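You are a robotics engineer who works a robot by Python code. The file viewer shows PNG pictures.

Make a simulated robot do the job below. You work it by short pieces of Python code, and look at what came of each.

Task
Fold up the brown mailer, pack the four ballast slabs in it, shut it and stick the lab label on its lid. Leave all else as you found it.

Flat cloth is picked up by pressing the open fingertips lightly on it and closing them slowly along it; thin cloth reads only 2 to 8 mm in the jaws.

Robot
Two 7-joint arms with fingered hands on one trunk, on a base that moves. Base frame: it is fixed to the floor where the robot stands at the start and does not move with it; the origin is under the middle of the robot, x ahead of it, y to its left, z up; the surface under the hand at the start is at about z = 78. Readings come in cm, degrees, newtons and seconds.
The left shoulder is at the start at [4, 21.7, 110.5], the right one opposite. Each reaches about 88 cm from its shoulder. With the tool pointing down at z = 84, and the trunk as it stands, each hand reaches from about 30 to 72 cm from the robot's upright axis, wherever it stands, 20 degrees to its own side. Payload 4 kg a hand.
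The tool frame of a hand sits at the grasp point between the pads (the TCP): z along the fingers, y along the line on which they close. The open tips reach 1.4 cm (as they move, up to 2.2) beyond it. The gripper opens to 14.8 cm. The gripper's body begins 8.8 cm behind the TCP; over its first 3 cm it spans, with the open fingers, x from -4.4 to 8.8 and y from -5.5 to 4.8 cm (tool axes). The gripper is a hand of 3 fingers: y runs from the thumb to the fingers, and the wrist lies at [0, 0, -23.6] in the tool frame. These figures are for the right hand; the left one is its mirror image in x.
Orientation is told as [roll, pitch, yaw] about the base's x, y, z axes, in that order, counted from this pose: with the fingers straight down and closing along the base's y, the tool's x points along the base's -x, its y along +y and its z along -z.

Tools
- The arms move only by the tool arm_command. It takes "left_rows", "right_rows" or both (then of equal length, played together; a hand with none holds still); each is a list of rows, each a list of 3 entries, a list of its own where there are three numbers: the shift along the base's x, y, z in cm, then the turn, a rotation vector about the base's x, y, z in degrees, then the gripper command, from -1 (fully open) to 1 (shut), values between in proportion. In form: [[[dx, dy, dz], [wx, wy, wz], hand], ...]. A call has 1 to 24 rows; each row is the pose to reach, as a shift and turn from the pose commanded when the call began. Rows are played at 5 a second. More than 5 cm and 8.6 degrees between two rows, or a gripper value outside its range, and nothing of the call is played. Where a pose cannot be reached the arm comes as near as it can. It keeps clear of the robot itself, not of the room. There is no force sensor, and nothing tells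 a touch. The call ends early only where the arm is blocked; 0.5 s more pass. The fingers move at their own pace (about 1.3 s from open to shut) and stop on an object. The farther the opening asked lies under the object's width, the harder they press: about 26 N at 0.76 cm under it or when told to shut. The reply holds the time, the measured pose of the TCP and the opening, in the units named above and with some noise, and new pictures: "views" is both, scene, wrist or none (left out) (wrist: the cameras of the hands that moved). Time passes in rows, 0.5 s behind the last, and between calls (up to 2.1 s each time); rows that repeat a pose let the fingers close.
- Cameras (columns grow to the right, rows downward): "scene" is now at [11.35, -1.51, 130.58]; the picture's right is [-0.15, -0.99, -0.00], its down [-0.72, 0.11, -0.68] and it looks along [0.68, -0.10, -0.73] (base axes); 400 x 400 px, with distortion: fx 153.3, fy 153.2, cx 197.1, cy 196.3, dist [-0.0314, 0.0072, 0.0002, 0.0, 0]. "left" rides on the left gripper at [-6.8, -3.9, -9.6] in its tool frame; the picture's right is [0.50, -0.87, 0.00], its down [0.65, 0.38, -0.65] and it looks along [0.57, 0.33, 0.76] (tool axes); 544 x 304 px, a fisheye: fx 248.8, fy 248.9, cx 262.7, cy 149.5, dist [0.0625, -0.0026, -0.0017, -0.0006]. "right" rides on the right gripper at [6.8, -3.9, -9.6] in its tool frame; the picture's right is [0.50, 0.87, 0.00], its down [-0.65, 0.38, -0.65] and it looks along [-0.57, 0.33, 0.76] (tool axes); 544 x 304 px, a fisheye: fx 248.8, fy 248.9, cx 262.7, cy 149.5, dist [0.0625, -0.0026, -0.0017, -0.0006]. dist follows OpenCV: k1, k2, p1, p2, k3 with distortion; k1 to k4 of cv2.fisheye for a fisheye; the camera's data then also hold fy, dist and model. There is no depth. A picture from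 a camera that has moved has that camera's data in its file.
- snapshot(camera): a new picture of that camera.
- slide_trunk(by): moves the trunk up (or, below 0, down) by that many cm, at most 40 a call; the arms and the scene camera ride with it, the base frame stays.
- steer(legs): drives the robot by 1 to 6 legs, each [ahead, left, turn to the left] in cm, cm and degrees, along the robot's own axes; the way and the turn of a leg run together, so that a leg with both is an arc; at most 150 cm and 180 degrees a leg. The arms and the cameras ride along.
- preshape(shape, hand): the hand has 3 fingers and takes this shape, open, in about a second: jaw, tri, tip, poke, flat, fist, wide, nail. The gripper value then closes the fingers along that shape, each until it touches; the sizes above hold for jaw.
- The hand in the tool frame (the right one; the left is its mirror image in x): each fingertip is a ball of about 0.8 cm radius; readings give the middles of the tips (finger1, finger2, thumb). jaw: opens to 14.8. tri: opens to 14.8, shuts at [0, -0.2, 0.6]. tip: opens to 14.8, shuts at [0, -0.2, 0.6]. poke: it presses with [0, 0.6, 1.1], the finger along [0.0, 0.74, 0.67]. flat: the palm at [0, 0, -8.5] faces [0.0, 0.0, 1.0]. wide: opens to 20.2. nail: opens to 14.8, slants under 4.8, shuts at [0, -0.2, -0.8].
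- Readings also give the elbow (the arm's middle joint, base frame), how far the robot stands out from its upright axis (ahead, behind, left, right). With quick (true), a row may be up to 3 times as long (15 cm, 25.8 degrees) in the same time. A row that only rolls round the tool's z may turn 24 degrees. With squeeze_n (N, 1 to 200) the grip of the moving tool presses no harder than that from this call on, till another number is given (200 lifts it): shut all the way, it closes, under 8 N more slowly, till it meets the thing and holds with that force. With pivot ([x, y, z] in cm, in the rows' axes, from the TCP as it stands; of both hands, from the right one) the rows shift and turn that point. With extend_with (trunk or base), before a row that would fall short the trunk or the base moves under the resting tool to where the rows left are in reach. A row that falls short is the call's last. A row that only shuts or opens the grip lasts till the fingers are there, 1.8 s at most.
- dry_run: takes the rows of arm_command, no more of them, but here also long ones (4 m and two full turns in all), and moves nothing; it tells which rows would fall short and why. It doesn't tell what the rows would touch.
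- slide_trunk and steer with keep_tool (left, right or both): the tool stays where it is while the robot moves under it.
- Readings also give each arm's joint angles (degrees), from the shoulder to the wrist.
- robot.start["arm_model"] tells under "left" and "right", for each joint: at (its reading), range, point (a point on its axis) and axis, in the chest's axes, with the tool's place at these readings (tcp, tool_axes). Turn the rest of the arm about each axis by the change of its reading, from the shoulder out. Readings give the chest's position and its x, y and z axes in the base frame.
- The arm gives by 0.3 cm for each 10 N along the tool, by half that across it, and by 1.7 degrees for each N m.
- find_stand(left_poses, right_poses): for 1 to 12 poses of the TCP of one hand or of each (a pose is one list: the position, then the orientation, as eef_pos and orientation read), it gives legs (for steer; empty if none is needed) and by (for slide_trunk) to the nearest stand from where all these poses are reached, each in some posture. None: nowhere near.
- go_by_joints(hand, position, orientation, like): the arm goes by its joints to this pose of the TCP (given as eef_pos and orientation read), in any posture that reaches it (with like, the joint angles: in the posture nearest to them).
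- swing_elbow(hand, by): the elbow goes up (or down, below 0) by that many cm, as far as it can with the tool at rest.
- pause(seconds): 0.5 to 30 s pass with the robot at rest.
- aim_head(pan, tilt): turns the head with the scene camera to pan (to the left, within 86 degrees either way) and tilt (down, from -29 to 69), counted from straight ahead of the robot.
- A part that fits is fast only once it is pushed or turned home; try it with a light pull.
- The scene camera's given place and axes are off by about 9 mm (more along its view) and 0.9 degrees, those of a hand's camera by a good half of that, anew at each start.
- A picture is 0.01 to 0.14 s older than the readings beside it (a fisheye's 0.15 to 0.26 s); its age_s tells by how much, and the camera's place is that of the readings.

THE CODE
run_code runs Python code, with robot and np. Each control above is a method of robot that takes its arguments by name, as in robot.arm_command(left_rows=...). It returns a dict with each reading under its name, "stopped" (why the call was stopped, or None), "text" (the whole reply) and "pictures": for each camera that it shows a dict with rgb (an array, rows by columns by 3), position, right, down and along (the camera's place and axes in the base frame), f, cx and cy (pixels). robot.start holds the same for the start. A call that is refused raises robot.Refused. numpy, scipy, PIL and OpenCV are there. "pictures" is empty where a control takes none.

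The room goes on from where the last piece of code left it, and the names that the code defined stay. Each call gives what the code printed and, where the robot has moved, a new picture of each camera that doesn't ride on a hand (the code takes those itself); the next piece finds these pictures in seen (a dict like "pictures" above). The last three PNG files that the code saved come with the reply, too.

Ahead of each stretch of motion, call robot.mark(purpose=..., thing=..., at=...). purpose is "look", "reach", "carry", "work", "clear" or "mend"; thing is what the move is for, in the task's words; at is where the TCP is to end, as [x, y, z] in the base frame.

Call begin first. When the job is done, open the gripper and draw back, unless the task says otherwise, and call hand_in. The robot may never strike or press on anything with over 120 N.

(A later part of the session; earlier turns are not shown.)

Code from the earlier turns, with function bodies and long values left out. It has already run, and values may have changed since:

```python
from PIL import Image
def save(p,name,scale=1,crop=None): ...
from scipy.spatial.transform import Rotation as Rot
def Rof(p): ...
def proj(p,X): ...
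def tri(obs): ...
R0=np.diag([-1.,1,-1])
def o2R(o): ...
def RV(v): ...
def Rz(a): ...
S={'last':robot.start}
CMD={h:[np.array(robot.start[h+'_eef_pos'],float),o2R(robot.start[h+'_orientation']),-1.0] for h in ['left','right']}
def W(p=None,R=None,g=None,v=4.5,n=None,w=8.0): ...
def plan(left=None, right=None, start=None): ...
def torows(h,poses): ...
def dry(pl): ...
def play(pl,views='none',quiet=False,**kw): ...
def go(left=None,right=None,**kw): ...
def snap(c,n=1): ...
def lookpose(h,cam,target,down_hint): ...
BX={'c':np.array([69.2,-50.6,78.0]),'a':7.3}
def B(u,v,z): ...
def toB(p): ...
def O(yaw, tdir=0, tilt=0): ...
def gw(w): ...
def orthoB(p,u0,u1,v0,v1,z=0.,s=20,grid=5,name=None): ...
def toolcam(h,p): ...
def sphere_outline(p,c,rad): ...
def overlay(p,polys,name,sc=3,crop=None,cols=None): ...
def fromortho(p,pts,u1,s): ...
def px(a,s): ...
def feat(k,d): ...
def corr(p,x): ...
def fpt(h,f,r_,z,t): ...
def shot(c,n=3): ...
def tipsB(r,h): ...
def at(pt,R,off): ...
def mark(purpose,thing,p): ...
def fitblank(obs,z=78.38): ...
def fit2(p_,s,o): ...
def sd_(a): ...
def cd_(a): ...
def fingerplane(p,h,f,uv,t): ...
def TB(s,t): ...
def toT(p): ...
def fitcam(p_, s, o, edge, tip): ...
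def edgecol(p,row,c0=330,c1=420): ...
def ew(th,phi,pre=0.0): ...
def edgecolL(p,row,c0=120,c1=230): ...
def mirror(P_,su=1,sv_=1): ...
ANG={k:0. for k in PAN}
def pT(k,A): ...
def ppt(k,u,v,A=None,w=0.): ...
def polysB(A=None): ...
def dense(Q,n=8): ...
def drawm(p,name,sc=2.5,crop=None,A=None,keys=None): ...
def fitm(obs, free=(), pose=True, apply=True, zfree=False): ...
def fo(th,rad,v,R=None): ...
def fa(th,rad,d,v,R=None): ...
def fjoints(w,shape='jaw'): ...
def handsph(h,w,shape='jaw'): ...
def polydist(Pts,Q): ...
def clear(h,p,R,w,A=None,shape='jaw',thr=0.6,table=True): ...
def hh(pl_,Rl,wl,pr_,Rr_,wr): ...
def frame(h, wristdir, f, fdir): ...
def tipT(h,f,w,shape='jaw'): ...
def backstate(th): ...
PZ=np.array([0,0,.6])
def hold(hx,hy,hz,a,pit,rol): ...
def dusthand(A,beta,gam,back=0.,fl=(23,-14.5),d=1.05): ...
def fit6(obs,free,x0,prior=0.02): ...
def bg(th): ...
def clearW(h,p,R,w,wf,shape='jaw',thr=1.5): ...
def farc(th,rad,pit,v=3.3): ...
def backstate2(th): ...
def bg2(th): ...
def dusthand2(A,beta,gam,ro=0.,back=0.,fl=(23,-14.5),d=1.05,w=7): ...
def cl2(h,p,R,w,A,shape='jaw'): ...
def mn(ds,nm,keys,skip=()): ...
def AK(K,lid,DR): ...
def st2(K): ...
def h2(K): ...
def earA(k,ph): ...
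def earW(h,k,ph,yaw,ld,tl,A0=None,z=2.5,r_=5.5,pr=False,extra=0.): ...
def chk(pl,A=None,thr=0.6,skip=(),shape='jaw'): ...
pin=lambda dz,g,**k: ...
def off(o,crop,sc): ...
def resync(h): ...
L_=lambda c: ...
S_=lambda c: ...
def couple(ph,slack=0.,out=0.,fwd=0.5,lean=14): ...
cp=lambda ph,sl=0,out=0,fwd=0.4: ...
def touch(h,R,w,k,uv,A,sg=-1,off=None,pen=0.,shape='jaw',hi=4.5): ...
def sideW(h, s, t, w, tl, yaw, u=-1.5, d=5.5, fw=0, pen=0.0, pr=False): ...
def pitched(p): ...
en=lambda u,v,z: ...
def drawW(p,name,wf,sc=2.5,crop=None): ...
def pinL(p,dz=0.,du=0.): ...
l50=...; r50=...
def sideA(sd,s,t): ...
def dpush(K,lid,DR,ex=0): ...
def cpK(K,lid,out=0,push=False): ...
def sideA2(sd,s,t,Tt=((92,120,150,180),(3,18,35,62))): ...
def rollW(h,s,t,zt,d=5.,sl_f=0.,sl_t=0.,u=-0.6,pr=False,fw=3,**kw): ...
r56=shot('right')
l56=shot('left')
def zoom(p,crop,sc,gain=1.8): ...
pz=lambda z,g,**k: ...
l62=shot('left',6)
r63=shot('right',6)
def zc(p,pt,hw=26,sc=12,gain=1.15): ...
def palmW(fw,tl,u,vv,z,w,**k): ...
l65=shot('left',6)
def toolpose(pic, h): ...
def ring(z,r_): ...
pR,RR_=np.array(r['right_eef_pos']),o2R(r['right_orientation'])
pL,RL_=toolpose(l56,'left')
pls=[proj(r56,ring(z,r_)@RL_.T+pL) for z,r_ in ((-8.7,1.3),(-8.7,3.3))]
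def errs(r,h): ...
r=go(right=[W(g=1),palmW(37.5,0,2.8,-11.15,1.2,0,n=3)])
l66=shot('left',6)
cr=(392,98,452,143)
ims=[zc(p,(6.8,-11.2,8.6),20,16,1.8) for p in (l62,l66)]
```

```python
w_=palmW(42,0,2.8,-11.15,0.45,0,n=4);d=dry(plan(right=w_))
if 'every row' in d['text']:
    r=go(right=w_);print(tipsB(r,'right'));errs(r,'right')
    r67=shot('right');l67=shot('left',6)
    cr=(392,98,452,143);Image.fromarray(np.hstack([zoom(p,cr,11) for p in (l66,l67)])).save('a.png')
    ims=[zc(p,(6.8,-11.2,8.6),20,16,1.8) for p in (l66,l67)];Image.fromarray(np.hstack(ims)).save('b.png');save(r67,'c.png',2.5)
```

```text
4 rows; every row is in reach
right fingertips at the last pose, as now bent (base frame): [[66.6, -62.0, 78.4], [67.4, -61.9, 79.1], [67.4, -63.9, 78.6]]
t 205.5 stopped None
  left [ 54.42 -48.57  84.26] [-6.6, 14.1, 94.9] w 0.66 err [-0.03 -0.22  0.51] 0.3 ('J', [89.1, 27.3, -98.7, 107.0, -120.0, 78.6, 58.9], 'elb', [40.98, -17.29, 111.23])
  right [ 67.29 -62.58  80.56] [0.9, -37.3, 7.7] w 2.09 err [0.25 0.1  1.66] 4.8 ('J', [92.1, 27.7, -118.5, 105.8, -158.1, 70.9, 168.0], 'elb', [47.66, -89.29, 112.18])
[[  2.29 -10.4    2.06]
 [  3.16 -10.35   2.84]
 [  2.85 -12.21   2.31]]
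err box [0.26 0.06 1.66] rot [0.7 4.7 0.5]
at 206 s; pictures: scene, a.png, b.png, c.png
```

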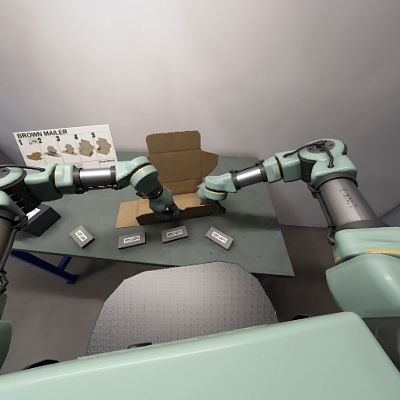

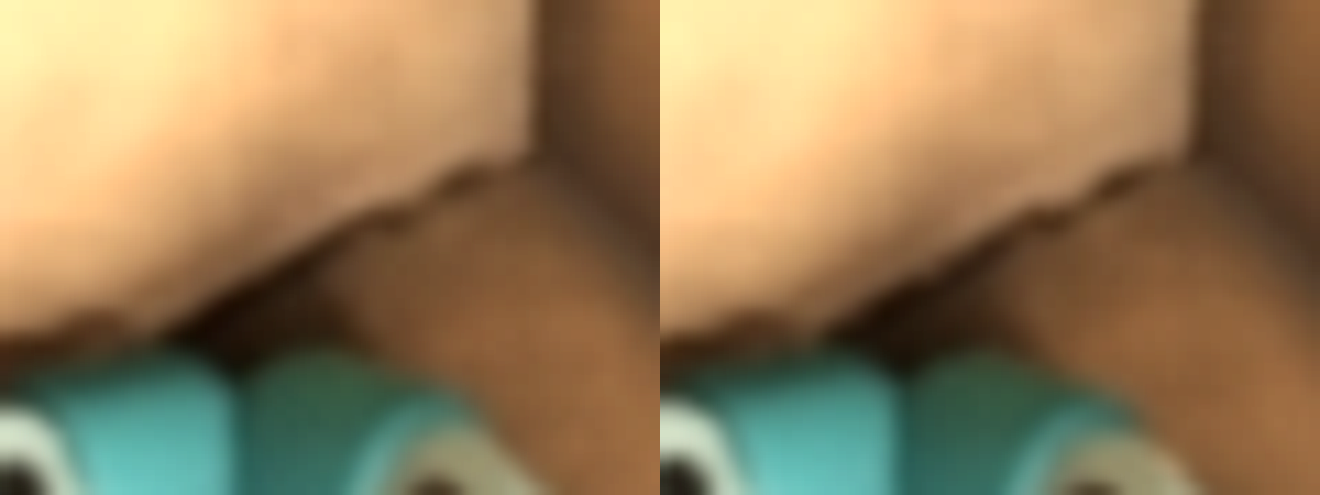

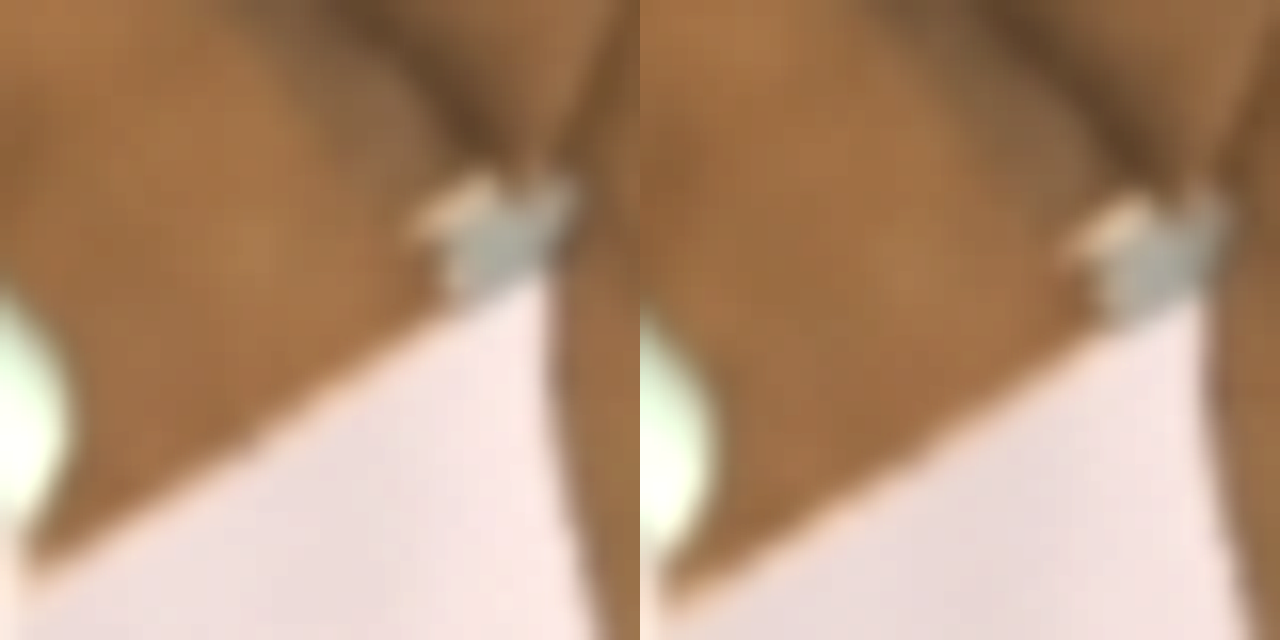

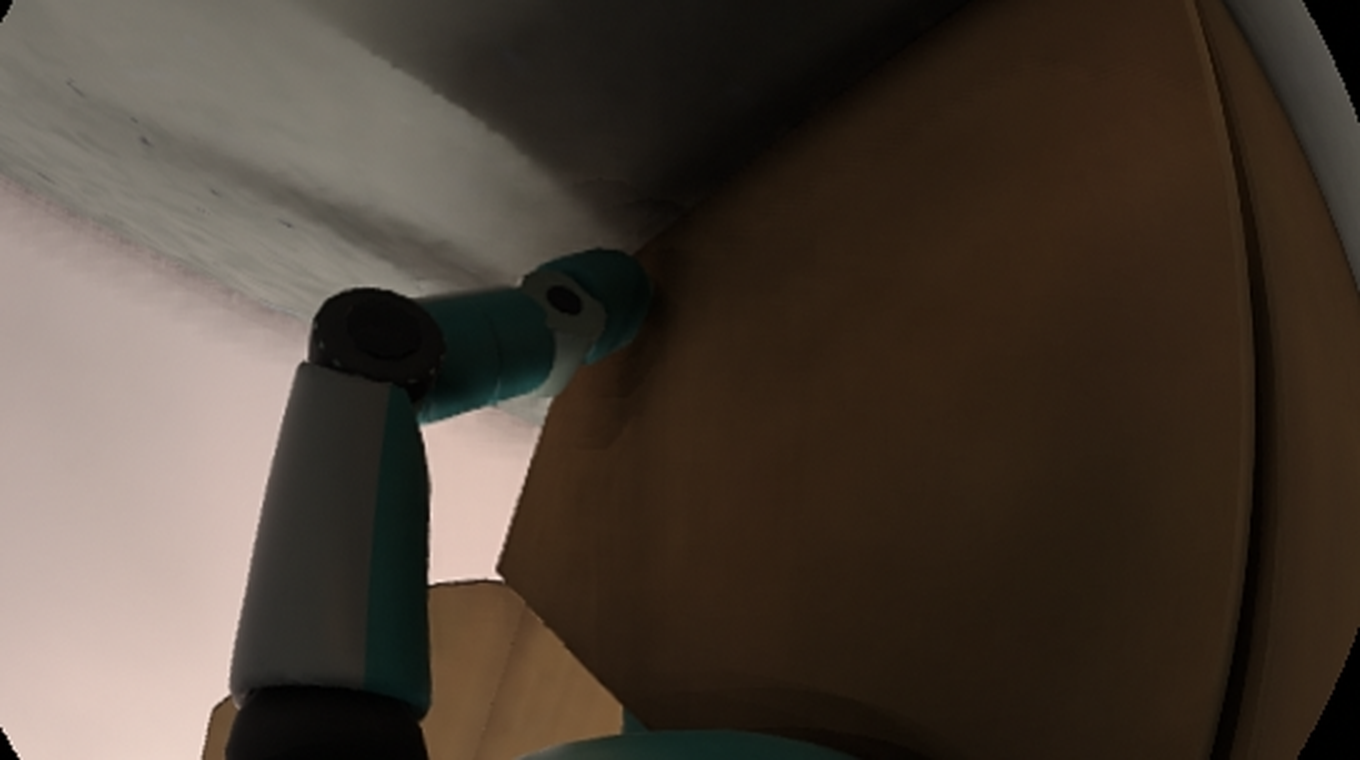

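```python
r=S['last'];A=sideA2('R',90,180,Tt=((0,180),(0,75)))
ds,nn=cl2('right',np.array(r['right_eef_pos']),o2R(r['right_orientation']),0.8,A);print(mn(ds,nn,['TR']),mn(ds,nn,['F']))
r=go(right=[palmW(35,0,2.8,-11.1,2.1,0,n=3),palmW(30,0,2.6,-11.0,3.2,5.0,n=3)]);print(tipsB(r,'right'))
r68=shot('right');l68=shot('left',6)
save(l68,'a.png',7,(350,80,510,240));save(r68,'b.png',2.5)
```

```text
(-0.6, 'TR:body') (0.6, 'F:body')
t 207.4 stopped None
  left [ 54.47 -48.61  84.22] [-6.5, 14.1, 95.0] w 0.66 err [ 0.02 -0.26  0.47] 0.4 ('J', [88.2, 27.3, -99.1, 107.2, -121.0, 78.0, 59.7], 'elb', [40.9, -17.62, 111.62])
  right [ 67.23 -62.49  81.94] [0.5, -28.3, 7.5] w 5.36 err [0.31 0.05 0.22] 1.8 ('J', [92.8, 27.0, -114.1, 100.7, -142.6, 71.5, 155.7], 'elb', [48.09, -88.52, 113.67])
[[  0.26  -9.3    2.15]
 [  5.43  -9.27   4.93]
 [  2.87 -14.29   3.5 ]]
at 208 s; pictures: scene, a.png, b.png
```

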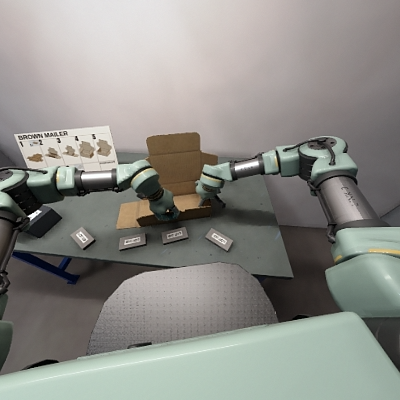

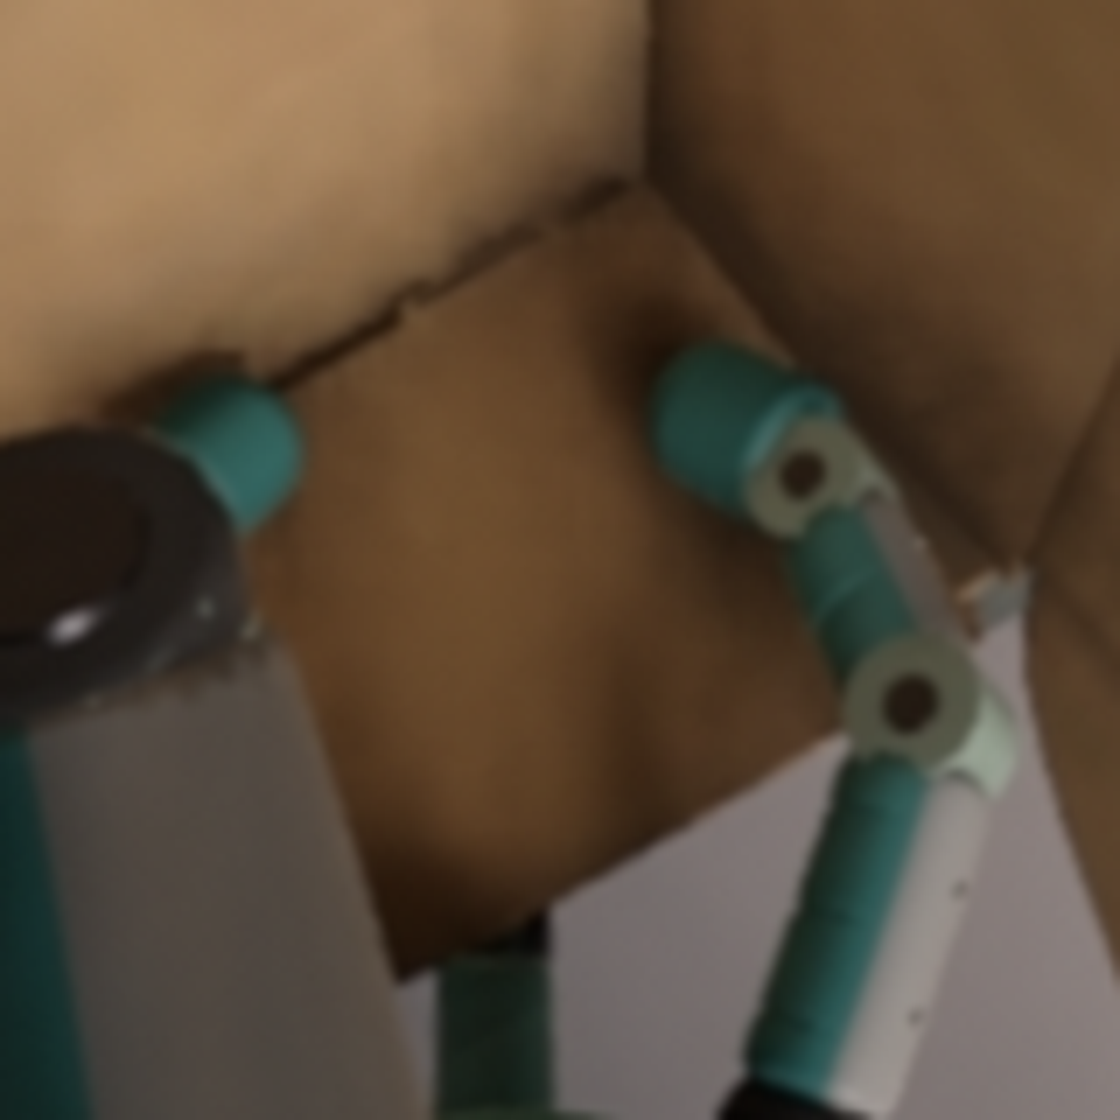

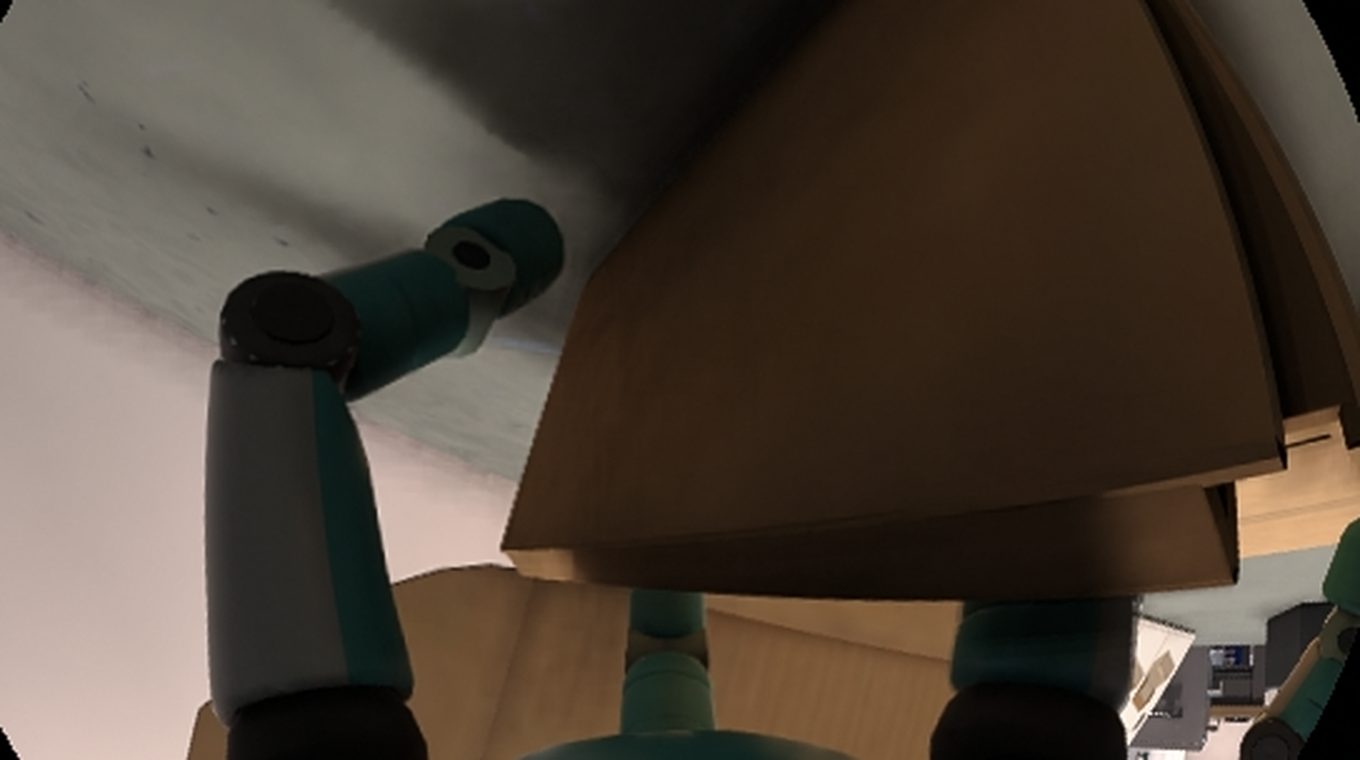

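```python
r68=shot('right',6)
Image.fromarray(zoom(r68,(450,140,544,250),10,2.2)).save('a.png')
print(np.round(toB(r68['position']),2))
c=np.round(proj(r63,[B(-7.2,-11.2,8.8)])[0]).astype(int);print(c)
Image.fromarray(zoom(r63,(c[0]-40,c[1]-40,c[0]+40,c[1]+40),12,1.15)).save('b.png')
```

```text
[ -8.17 -14.89   9.77]
[392  62]
at 208 s; pictures: a.png, b.png
```

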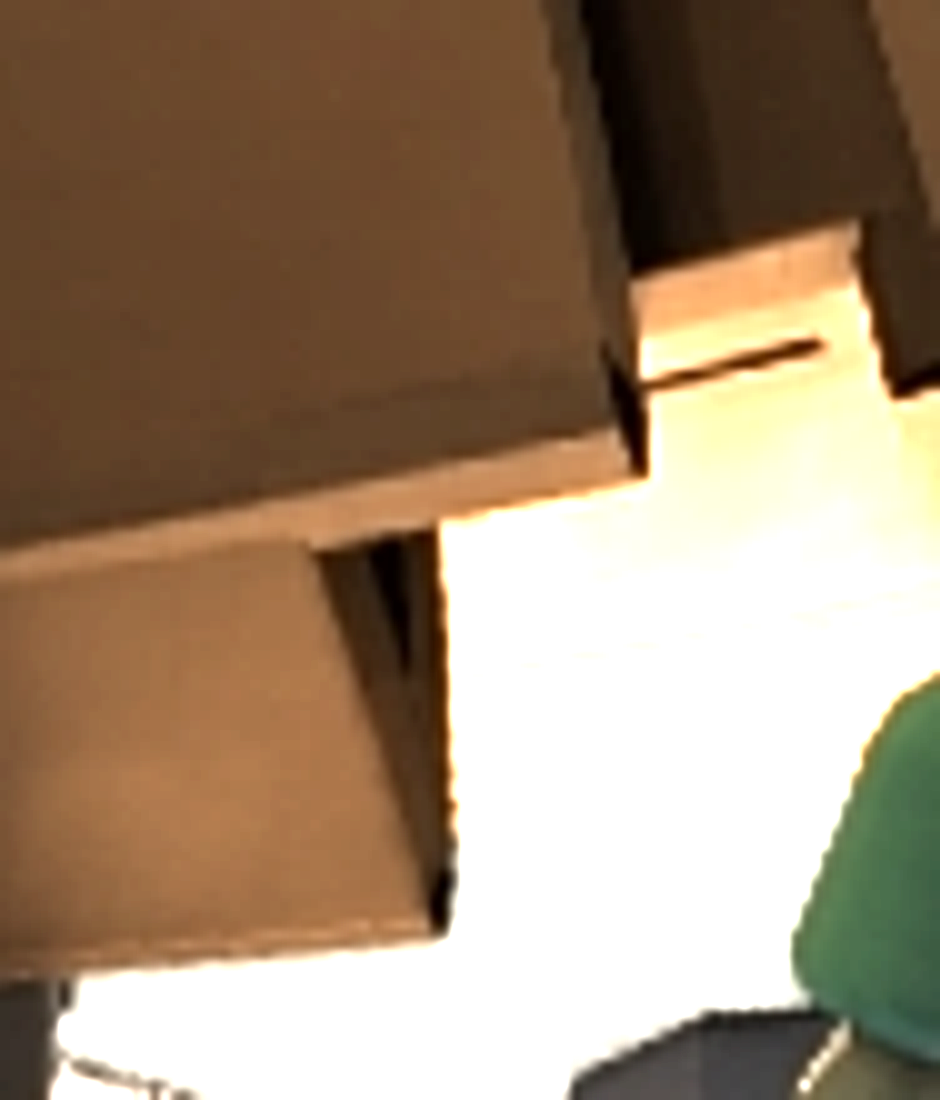

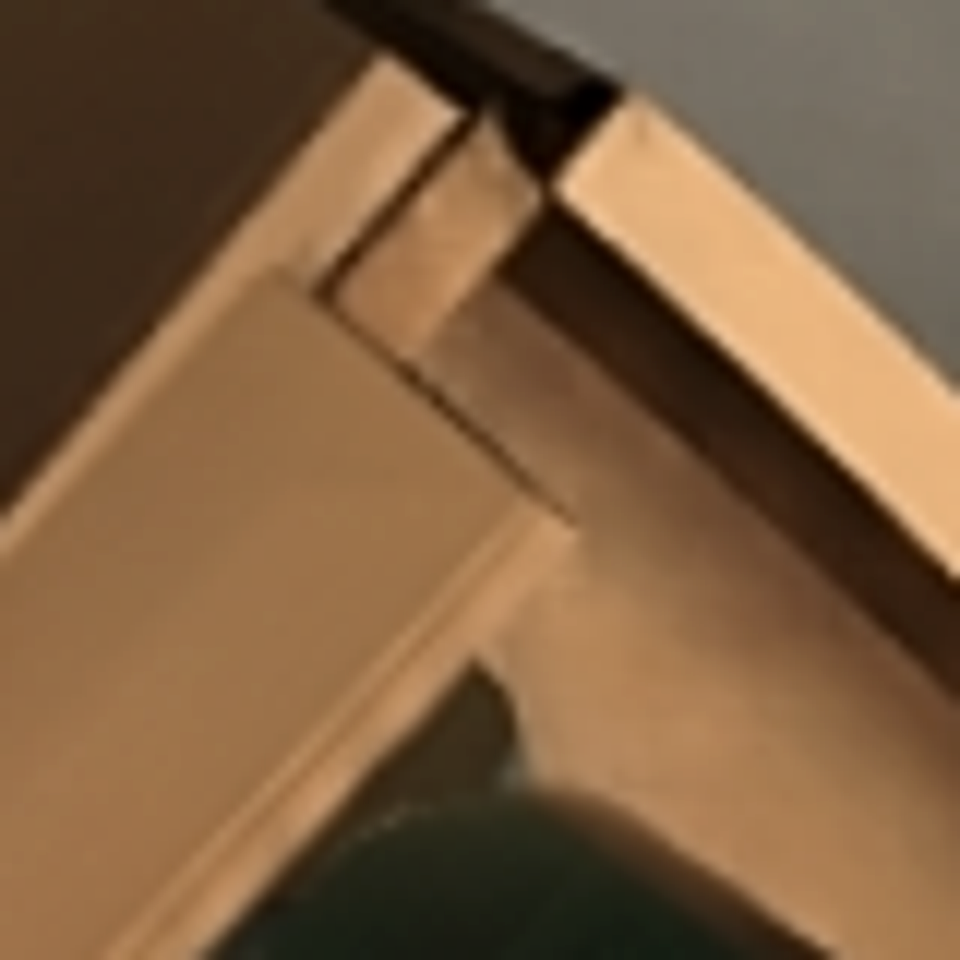

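```python
a_=lambda c:px(c,10)+[450,140];b_=lambda c:px(c,12)+[352,22]
P={}
for nm,a,b in (('wall out',(612,430),(380,55)),('wall in',(648,478),(465,115)),('strip low',(310,545),(272,265)),('strip top',(430,920),(510,497)),('panel top in',(450,940),(578,530)),('F top in',(895,395),(555,190))):
    X,e=tri([(r68,a_(a)),(r63,b_(b))]);P[nm]=toB(X);print(nm,np.round(P[nm],2),np.round(e,2))
```

```text
wall out [ -7.65 -11.9    8.75] [0.01 0.01]
wall in [ -7.66 -11.7    8.75] [0.02 0.02]
strip low [ -7.25 -11.81   8.78] [0. 0.]
strip top [ -7.24 -11.33   9.13] [0.01 0.01]
panel top in [ -7.25 -11.19   9.14] [0.01 0.01]
F top in [ -7.8  -11.37   8.59] [0.11 0.11]
at 208 s; pictures: none, as the robot has not moved
```

```python
def handW(h,fw,tl,yaw,fingers,pt,w,**k):
    m=1 if h=='right' else -1
    R=Rz(BX['a'])@RV([0,-fw,0])@RV([m*tl,0,0])@Rz(yaw if m>0 else 180-yaw)@R0
    of=np.mean([tipT(h,f,w) for f in fingers],0) if fingers else PZ
    return W(at(pt,R,of),R,gw(w),**k)
ws=[palmW(18,0,1.2,-10.6,5.2,6.5,v=2.5),palmW(8,2,0,-10.8,9.5,8.5,v=2.5),handW('right',5,-6,25,None,(-1,-9.5,13.5),9),handW('right',3,-24,60,['f2'],(-1.2,-2.6,10.5),9)]
pl=plan(right=ws);chk(pl,sideA2('R',72,116,Tt=((0,116),(0,30))),thr=0.8,skip=('IR','TR','SR','FER','KER'));d=dry(pl)
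print(hh(CMD['left'][0],CMD['left'][1],0.3,ws[-1]['p'],ws[-1]['R'],9))
if 'every row' in d['text']:
    mark('mend','brown mailer: right inner panel, crease over-bent',ws[-1]['p'])
    r=play(pl)
    s69=shot('scene');r69=shot('right');l69=shot('left');A=sideA2('R',72,116,Tt=((0,116),(0,30)))
    drawm(s69,'c.png',5,(90,110,290,250),A=A);drawm(r69,'a.png',2.5,A=A);drawm(l69,'b.png',2.5,A=A)
```

```text
13 rows; every row is in reach
right fingertips at the last pose, as now bent (base frame): [[59.6, -62.0, 91.7], [62.6, -56.5, 89.5], [66.0, -60.6, 91.7]]
(2.0, 'wrist', 'wrist')
t 210.9 stopped None
  left [ 54.45 -48.6   84.21] [-6.5, 14.2, 94.9] w 0.65 err [ 0.   -0.25  0.46] 0.5 ('J', [88.2, 27.3, -99.1, 107.2, -121.1, 78.0, 59.7], 'elb', [41.1, -17.43, 111.86])
  right [ 62.9  -59.11  91.44] [-15.2, 20.7, 63.8] w 8.88 err [0.1  0.15 0.24] 1.9 ('J', [109.2, -0.9, -126.1, 72.5, -104.6, 102.8, 60.5], 'elb', [47.47, -71.47, 123.68])
at 211 s; pictures: scene, c.png, a.png, b.png
```

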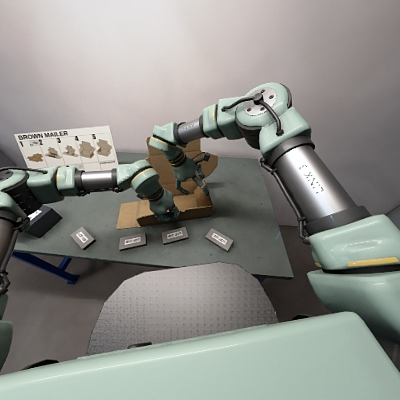

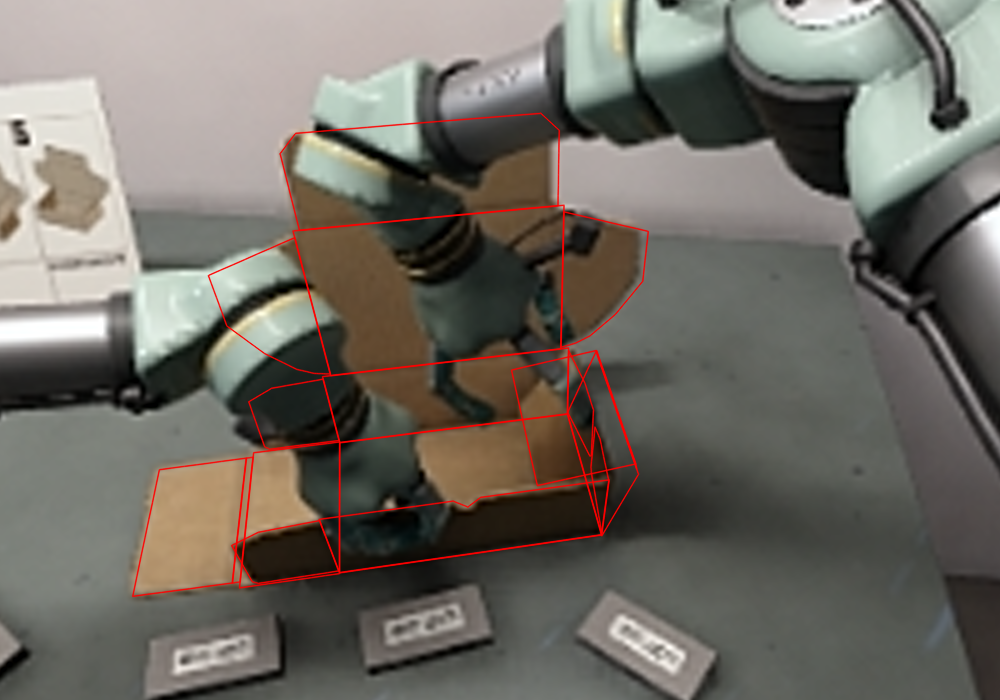

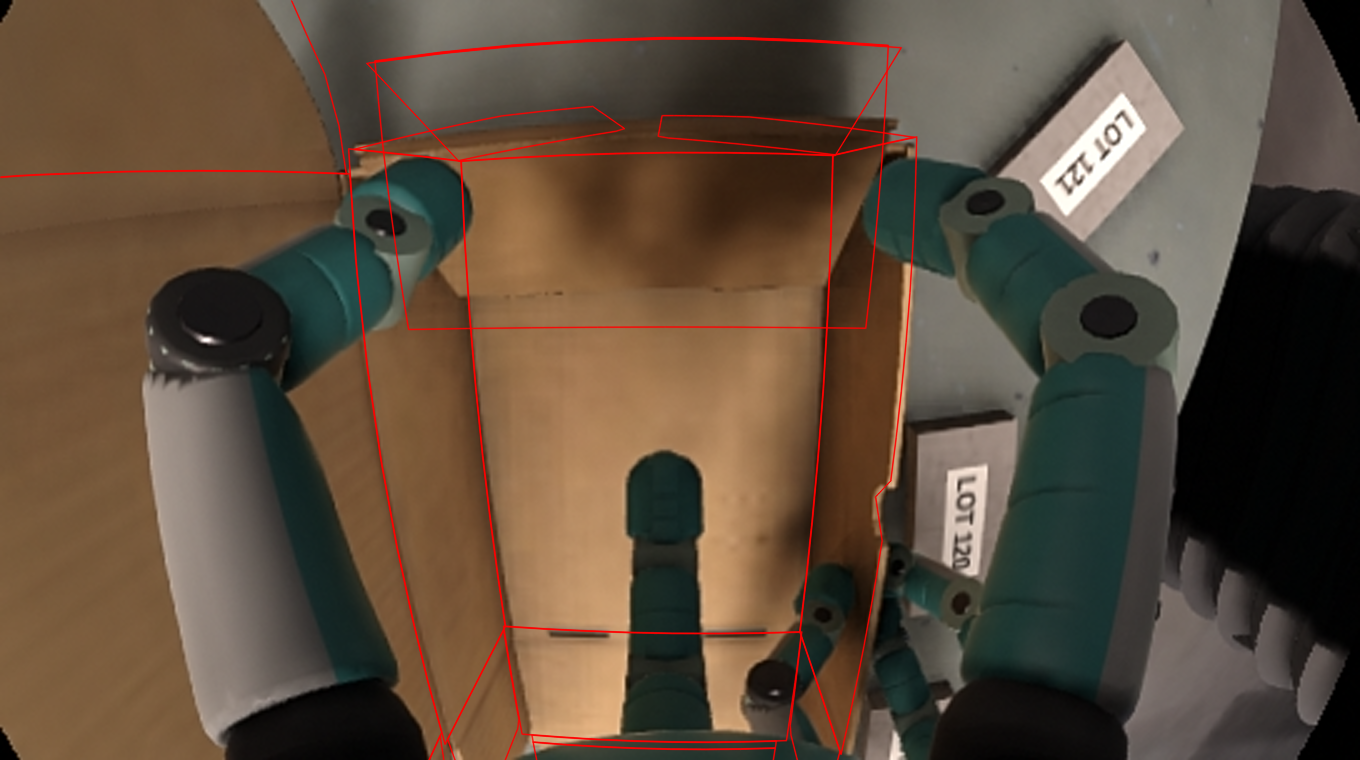

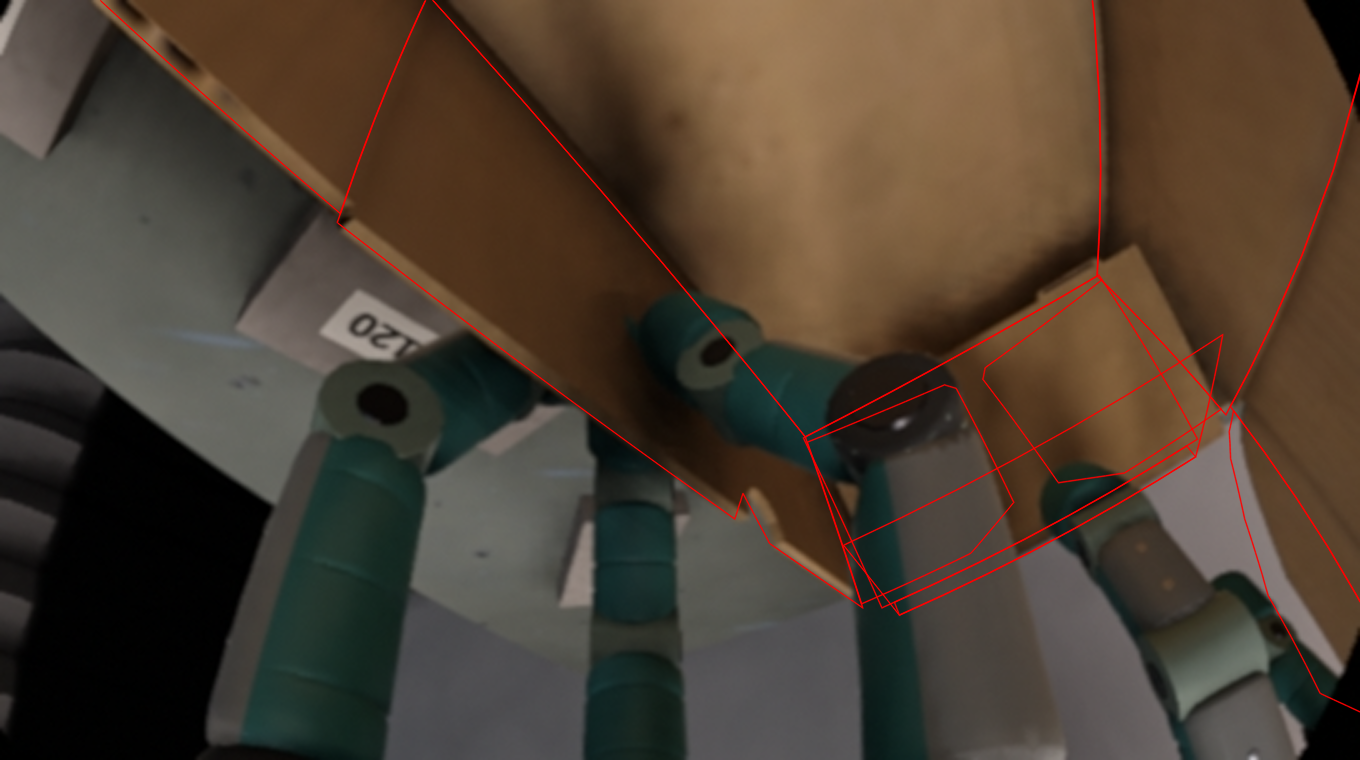

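```python
import inspect
r70=shot('right',70);l70=shot('left',70);s70=shot('scene',70)
print(type(r70))
import os;print(os.getcwd())
print(S['last']['text'][:1500])
```

```text
<class 'dict'>
/workdir/runs/start0
time_s: 210.9
left_eef_pos: [54.45, -48.6, 84.21]
left_orientation: [-6.5, 14.2, 94.9]
left_grip_width: 0.65
left_shape: jaw
left_fingertips: [[-0.53, 0.53, 0.27], [0.39, 0.5, 0.37], [-0.01, -0.8, 0.43]]
left_joint angles: [88.2, 27.3, -99.1, 107.2, -121.1, 78.0, 59.7]
left_elbow: [41.1, -17.43, 111.86]
right_eef_pos: [62.9, -59.11, 91.44]
right_orientation: [-15.2, 20.7, 63.8]
right_grip_width: 8.88
right_shape: jaw
right_fingertips: [[4.46, 2.61, 0.63], [-4.46, 2.59, 0.68], [0.04, -5.27, 0.65]]
right_joint angles: [109.2, -0.9, -126.1, 72.5, -104.6, 102.8, 60.5]
right_elbow: [47.47, -71.47, 123.68]
right joints allow a turn about the tool's z of: [140.0, -230.0]
trunk travel left (down, up): [-30.4, 20.2]
robot x, y, heading: [6.85, -57.03, 5.6]
stands out: [63.0, 27.6, 42.2, 28.2]
chest position: [7.14, -56.72, 113.26]
chest axes: [[0.9951, 0.0987, -0.0036], [-0.0988, 0.9951, -0.0005], [0.0035, 0.0008, 1.0]]
head pan, tilt: [-8.4, 46.7]
at 211 s; pictures: none, as the robot has not moved
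```

```python
save(r70,'r70.png',2.5);save(l70,'l70.png',2.5);save(s70,'s70.png',4,(80,80,330,330))
```

```text
at 211 s; pictures: r70.png, l70.png, s70.png
```

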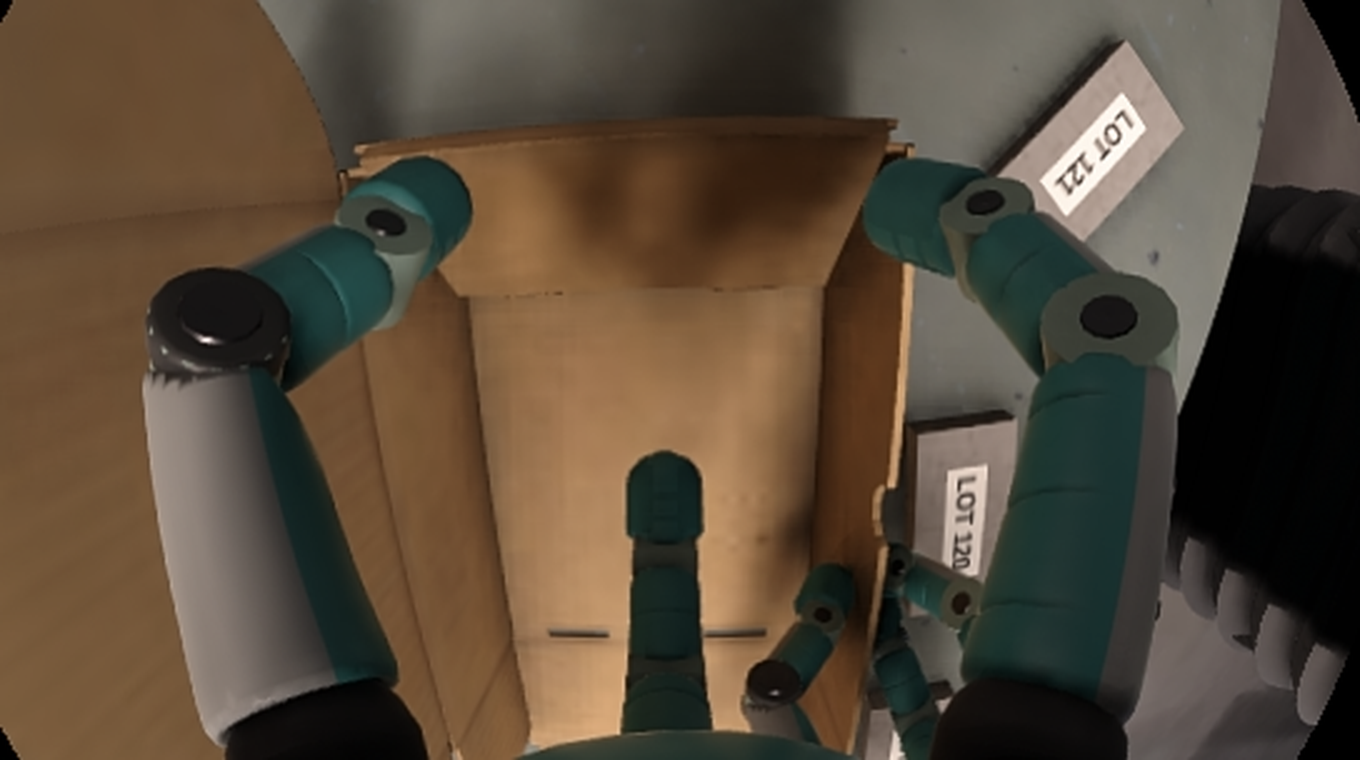

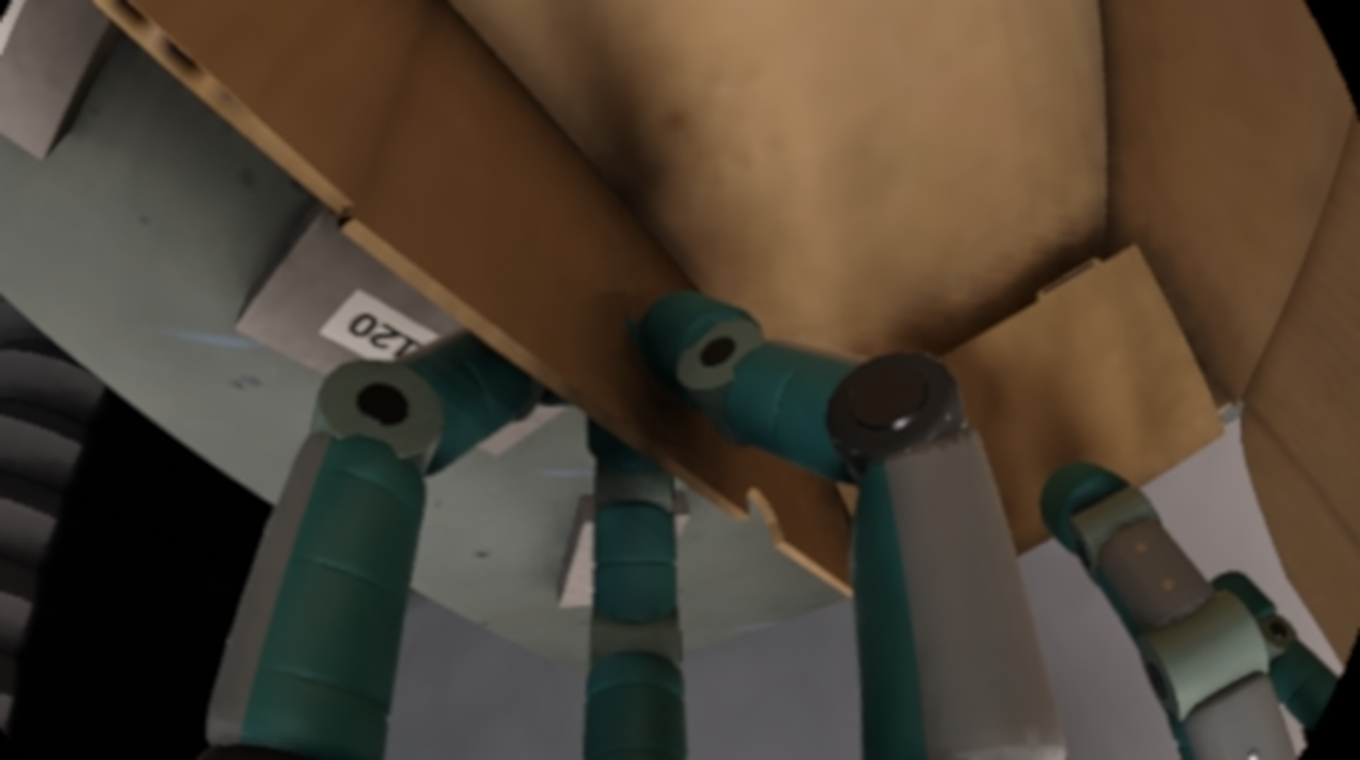

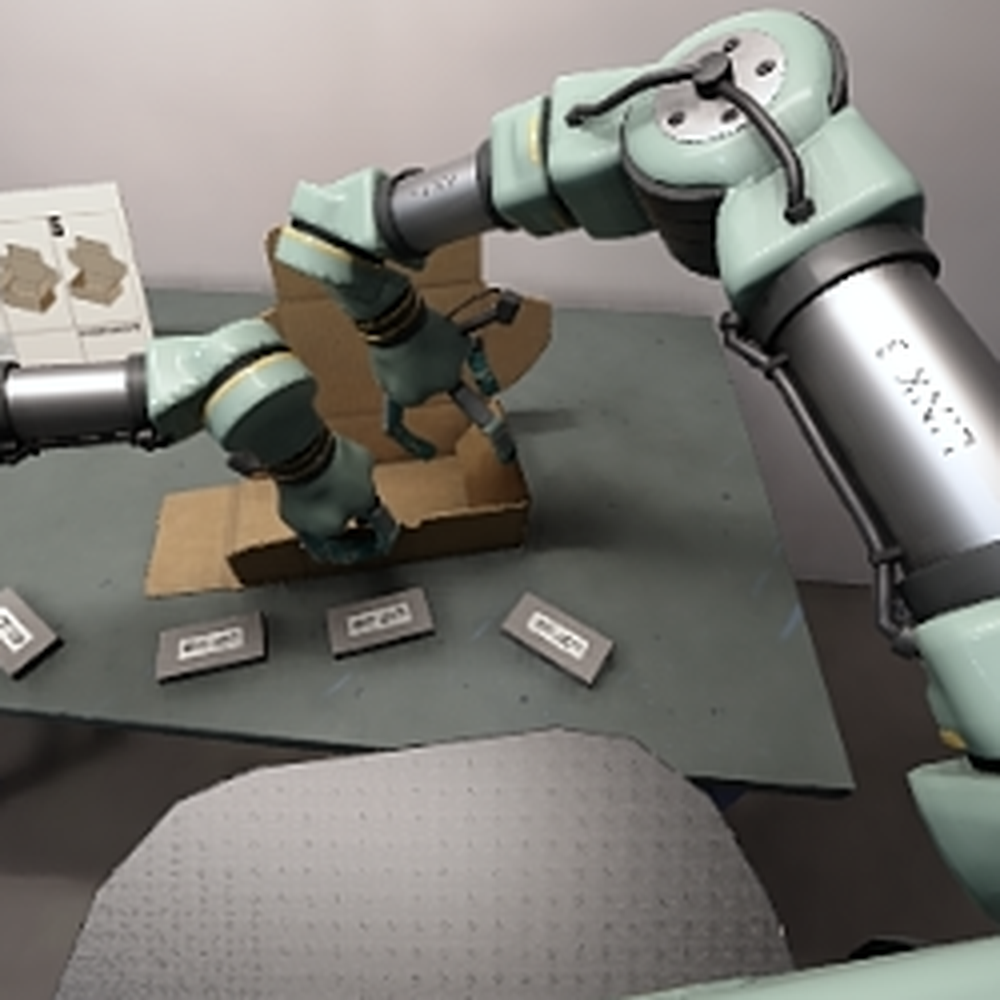

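```python
ANG.update(SR=87,TR=30,IR=110,FER=90,KER=90)
obs=[(r70,2.5,[('SR',7.8,-19.95,(358,147)),('SR',-7.8,-19.95,(895,121)),('IR',7.13,-28.85,(460,296)),('IR',-7.13,-28.85,(828,286)),('F',-15.97,-11.55,(912,147)),('K',16.1,-11.55,(340,172)),('base',5.64,11.18,(549,633)),('base',2.45,11.18,(608,634)),('base',-2.45,11.18,(705,634)),('base',-5.64,11.18,(765,632))]),
(l70,2.5,[('IR',7.13,-28.85,(1137,246)),('IR',7.2,-20.6,(1222,436)),('F',-15.97,-11.55,(852,594)),('F',-15.97,11.55,(347,222))])]
fitm(obs,['SR','TR','IR','F','K'],apply=False)
a=zoom(r70,(120,30,230,130),8,1.3);b=zoom(r70,(300,30,410,130),8,1.3)
Image.fromarray(np.hstack([a,b])).save('a.png')
Image.fromarray(zoom(l70,(390,70,520,230),6,1.3)).save('b.png')
```

```text
pose [ 63.07 -51.54] 9.0 {'SR': 85.8, 'TR': 1.3, 'IR': 141.6, 'F': 86.4, 'K': 85.2} dz [ 0.   -0.11] res [ -1.   -0.1   1.    0.1  -2.3   0.    0.1  -0.1  -0.8  -1.1  -0.1  -0.9  -0.2  -0.7   0.3  -0.5  -0.5  -0.4   0.2  -0.3  -0.3  -1.3  -2.2   0.3
   4.9   3.2 -16.9  -0.3]
at 211 s; pictures: a.png, b.png
```

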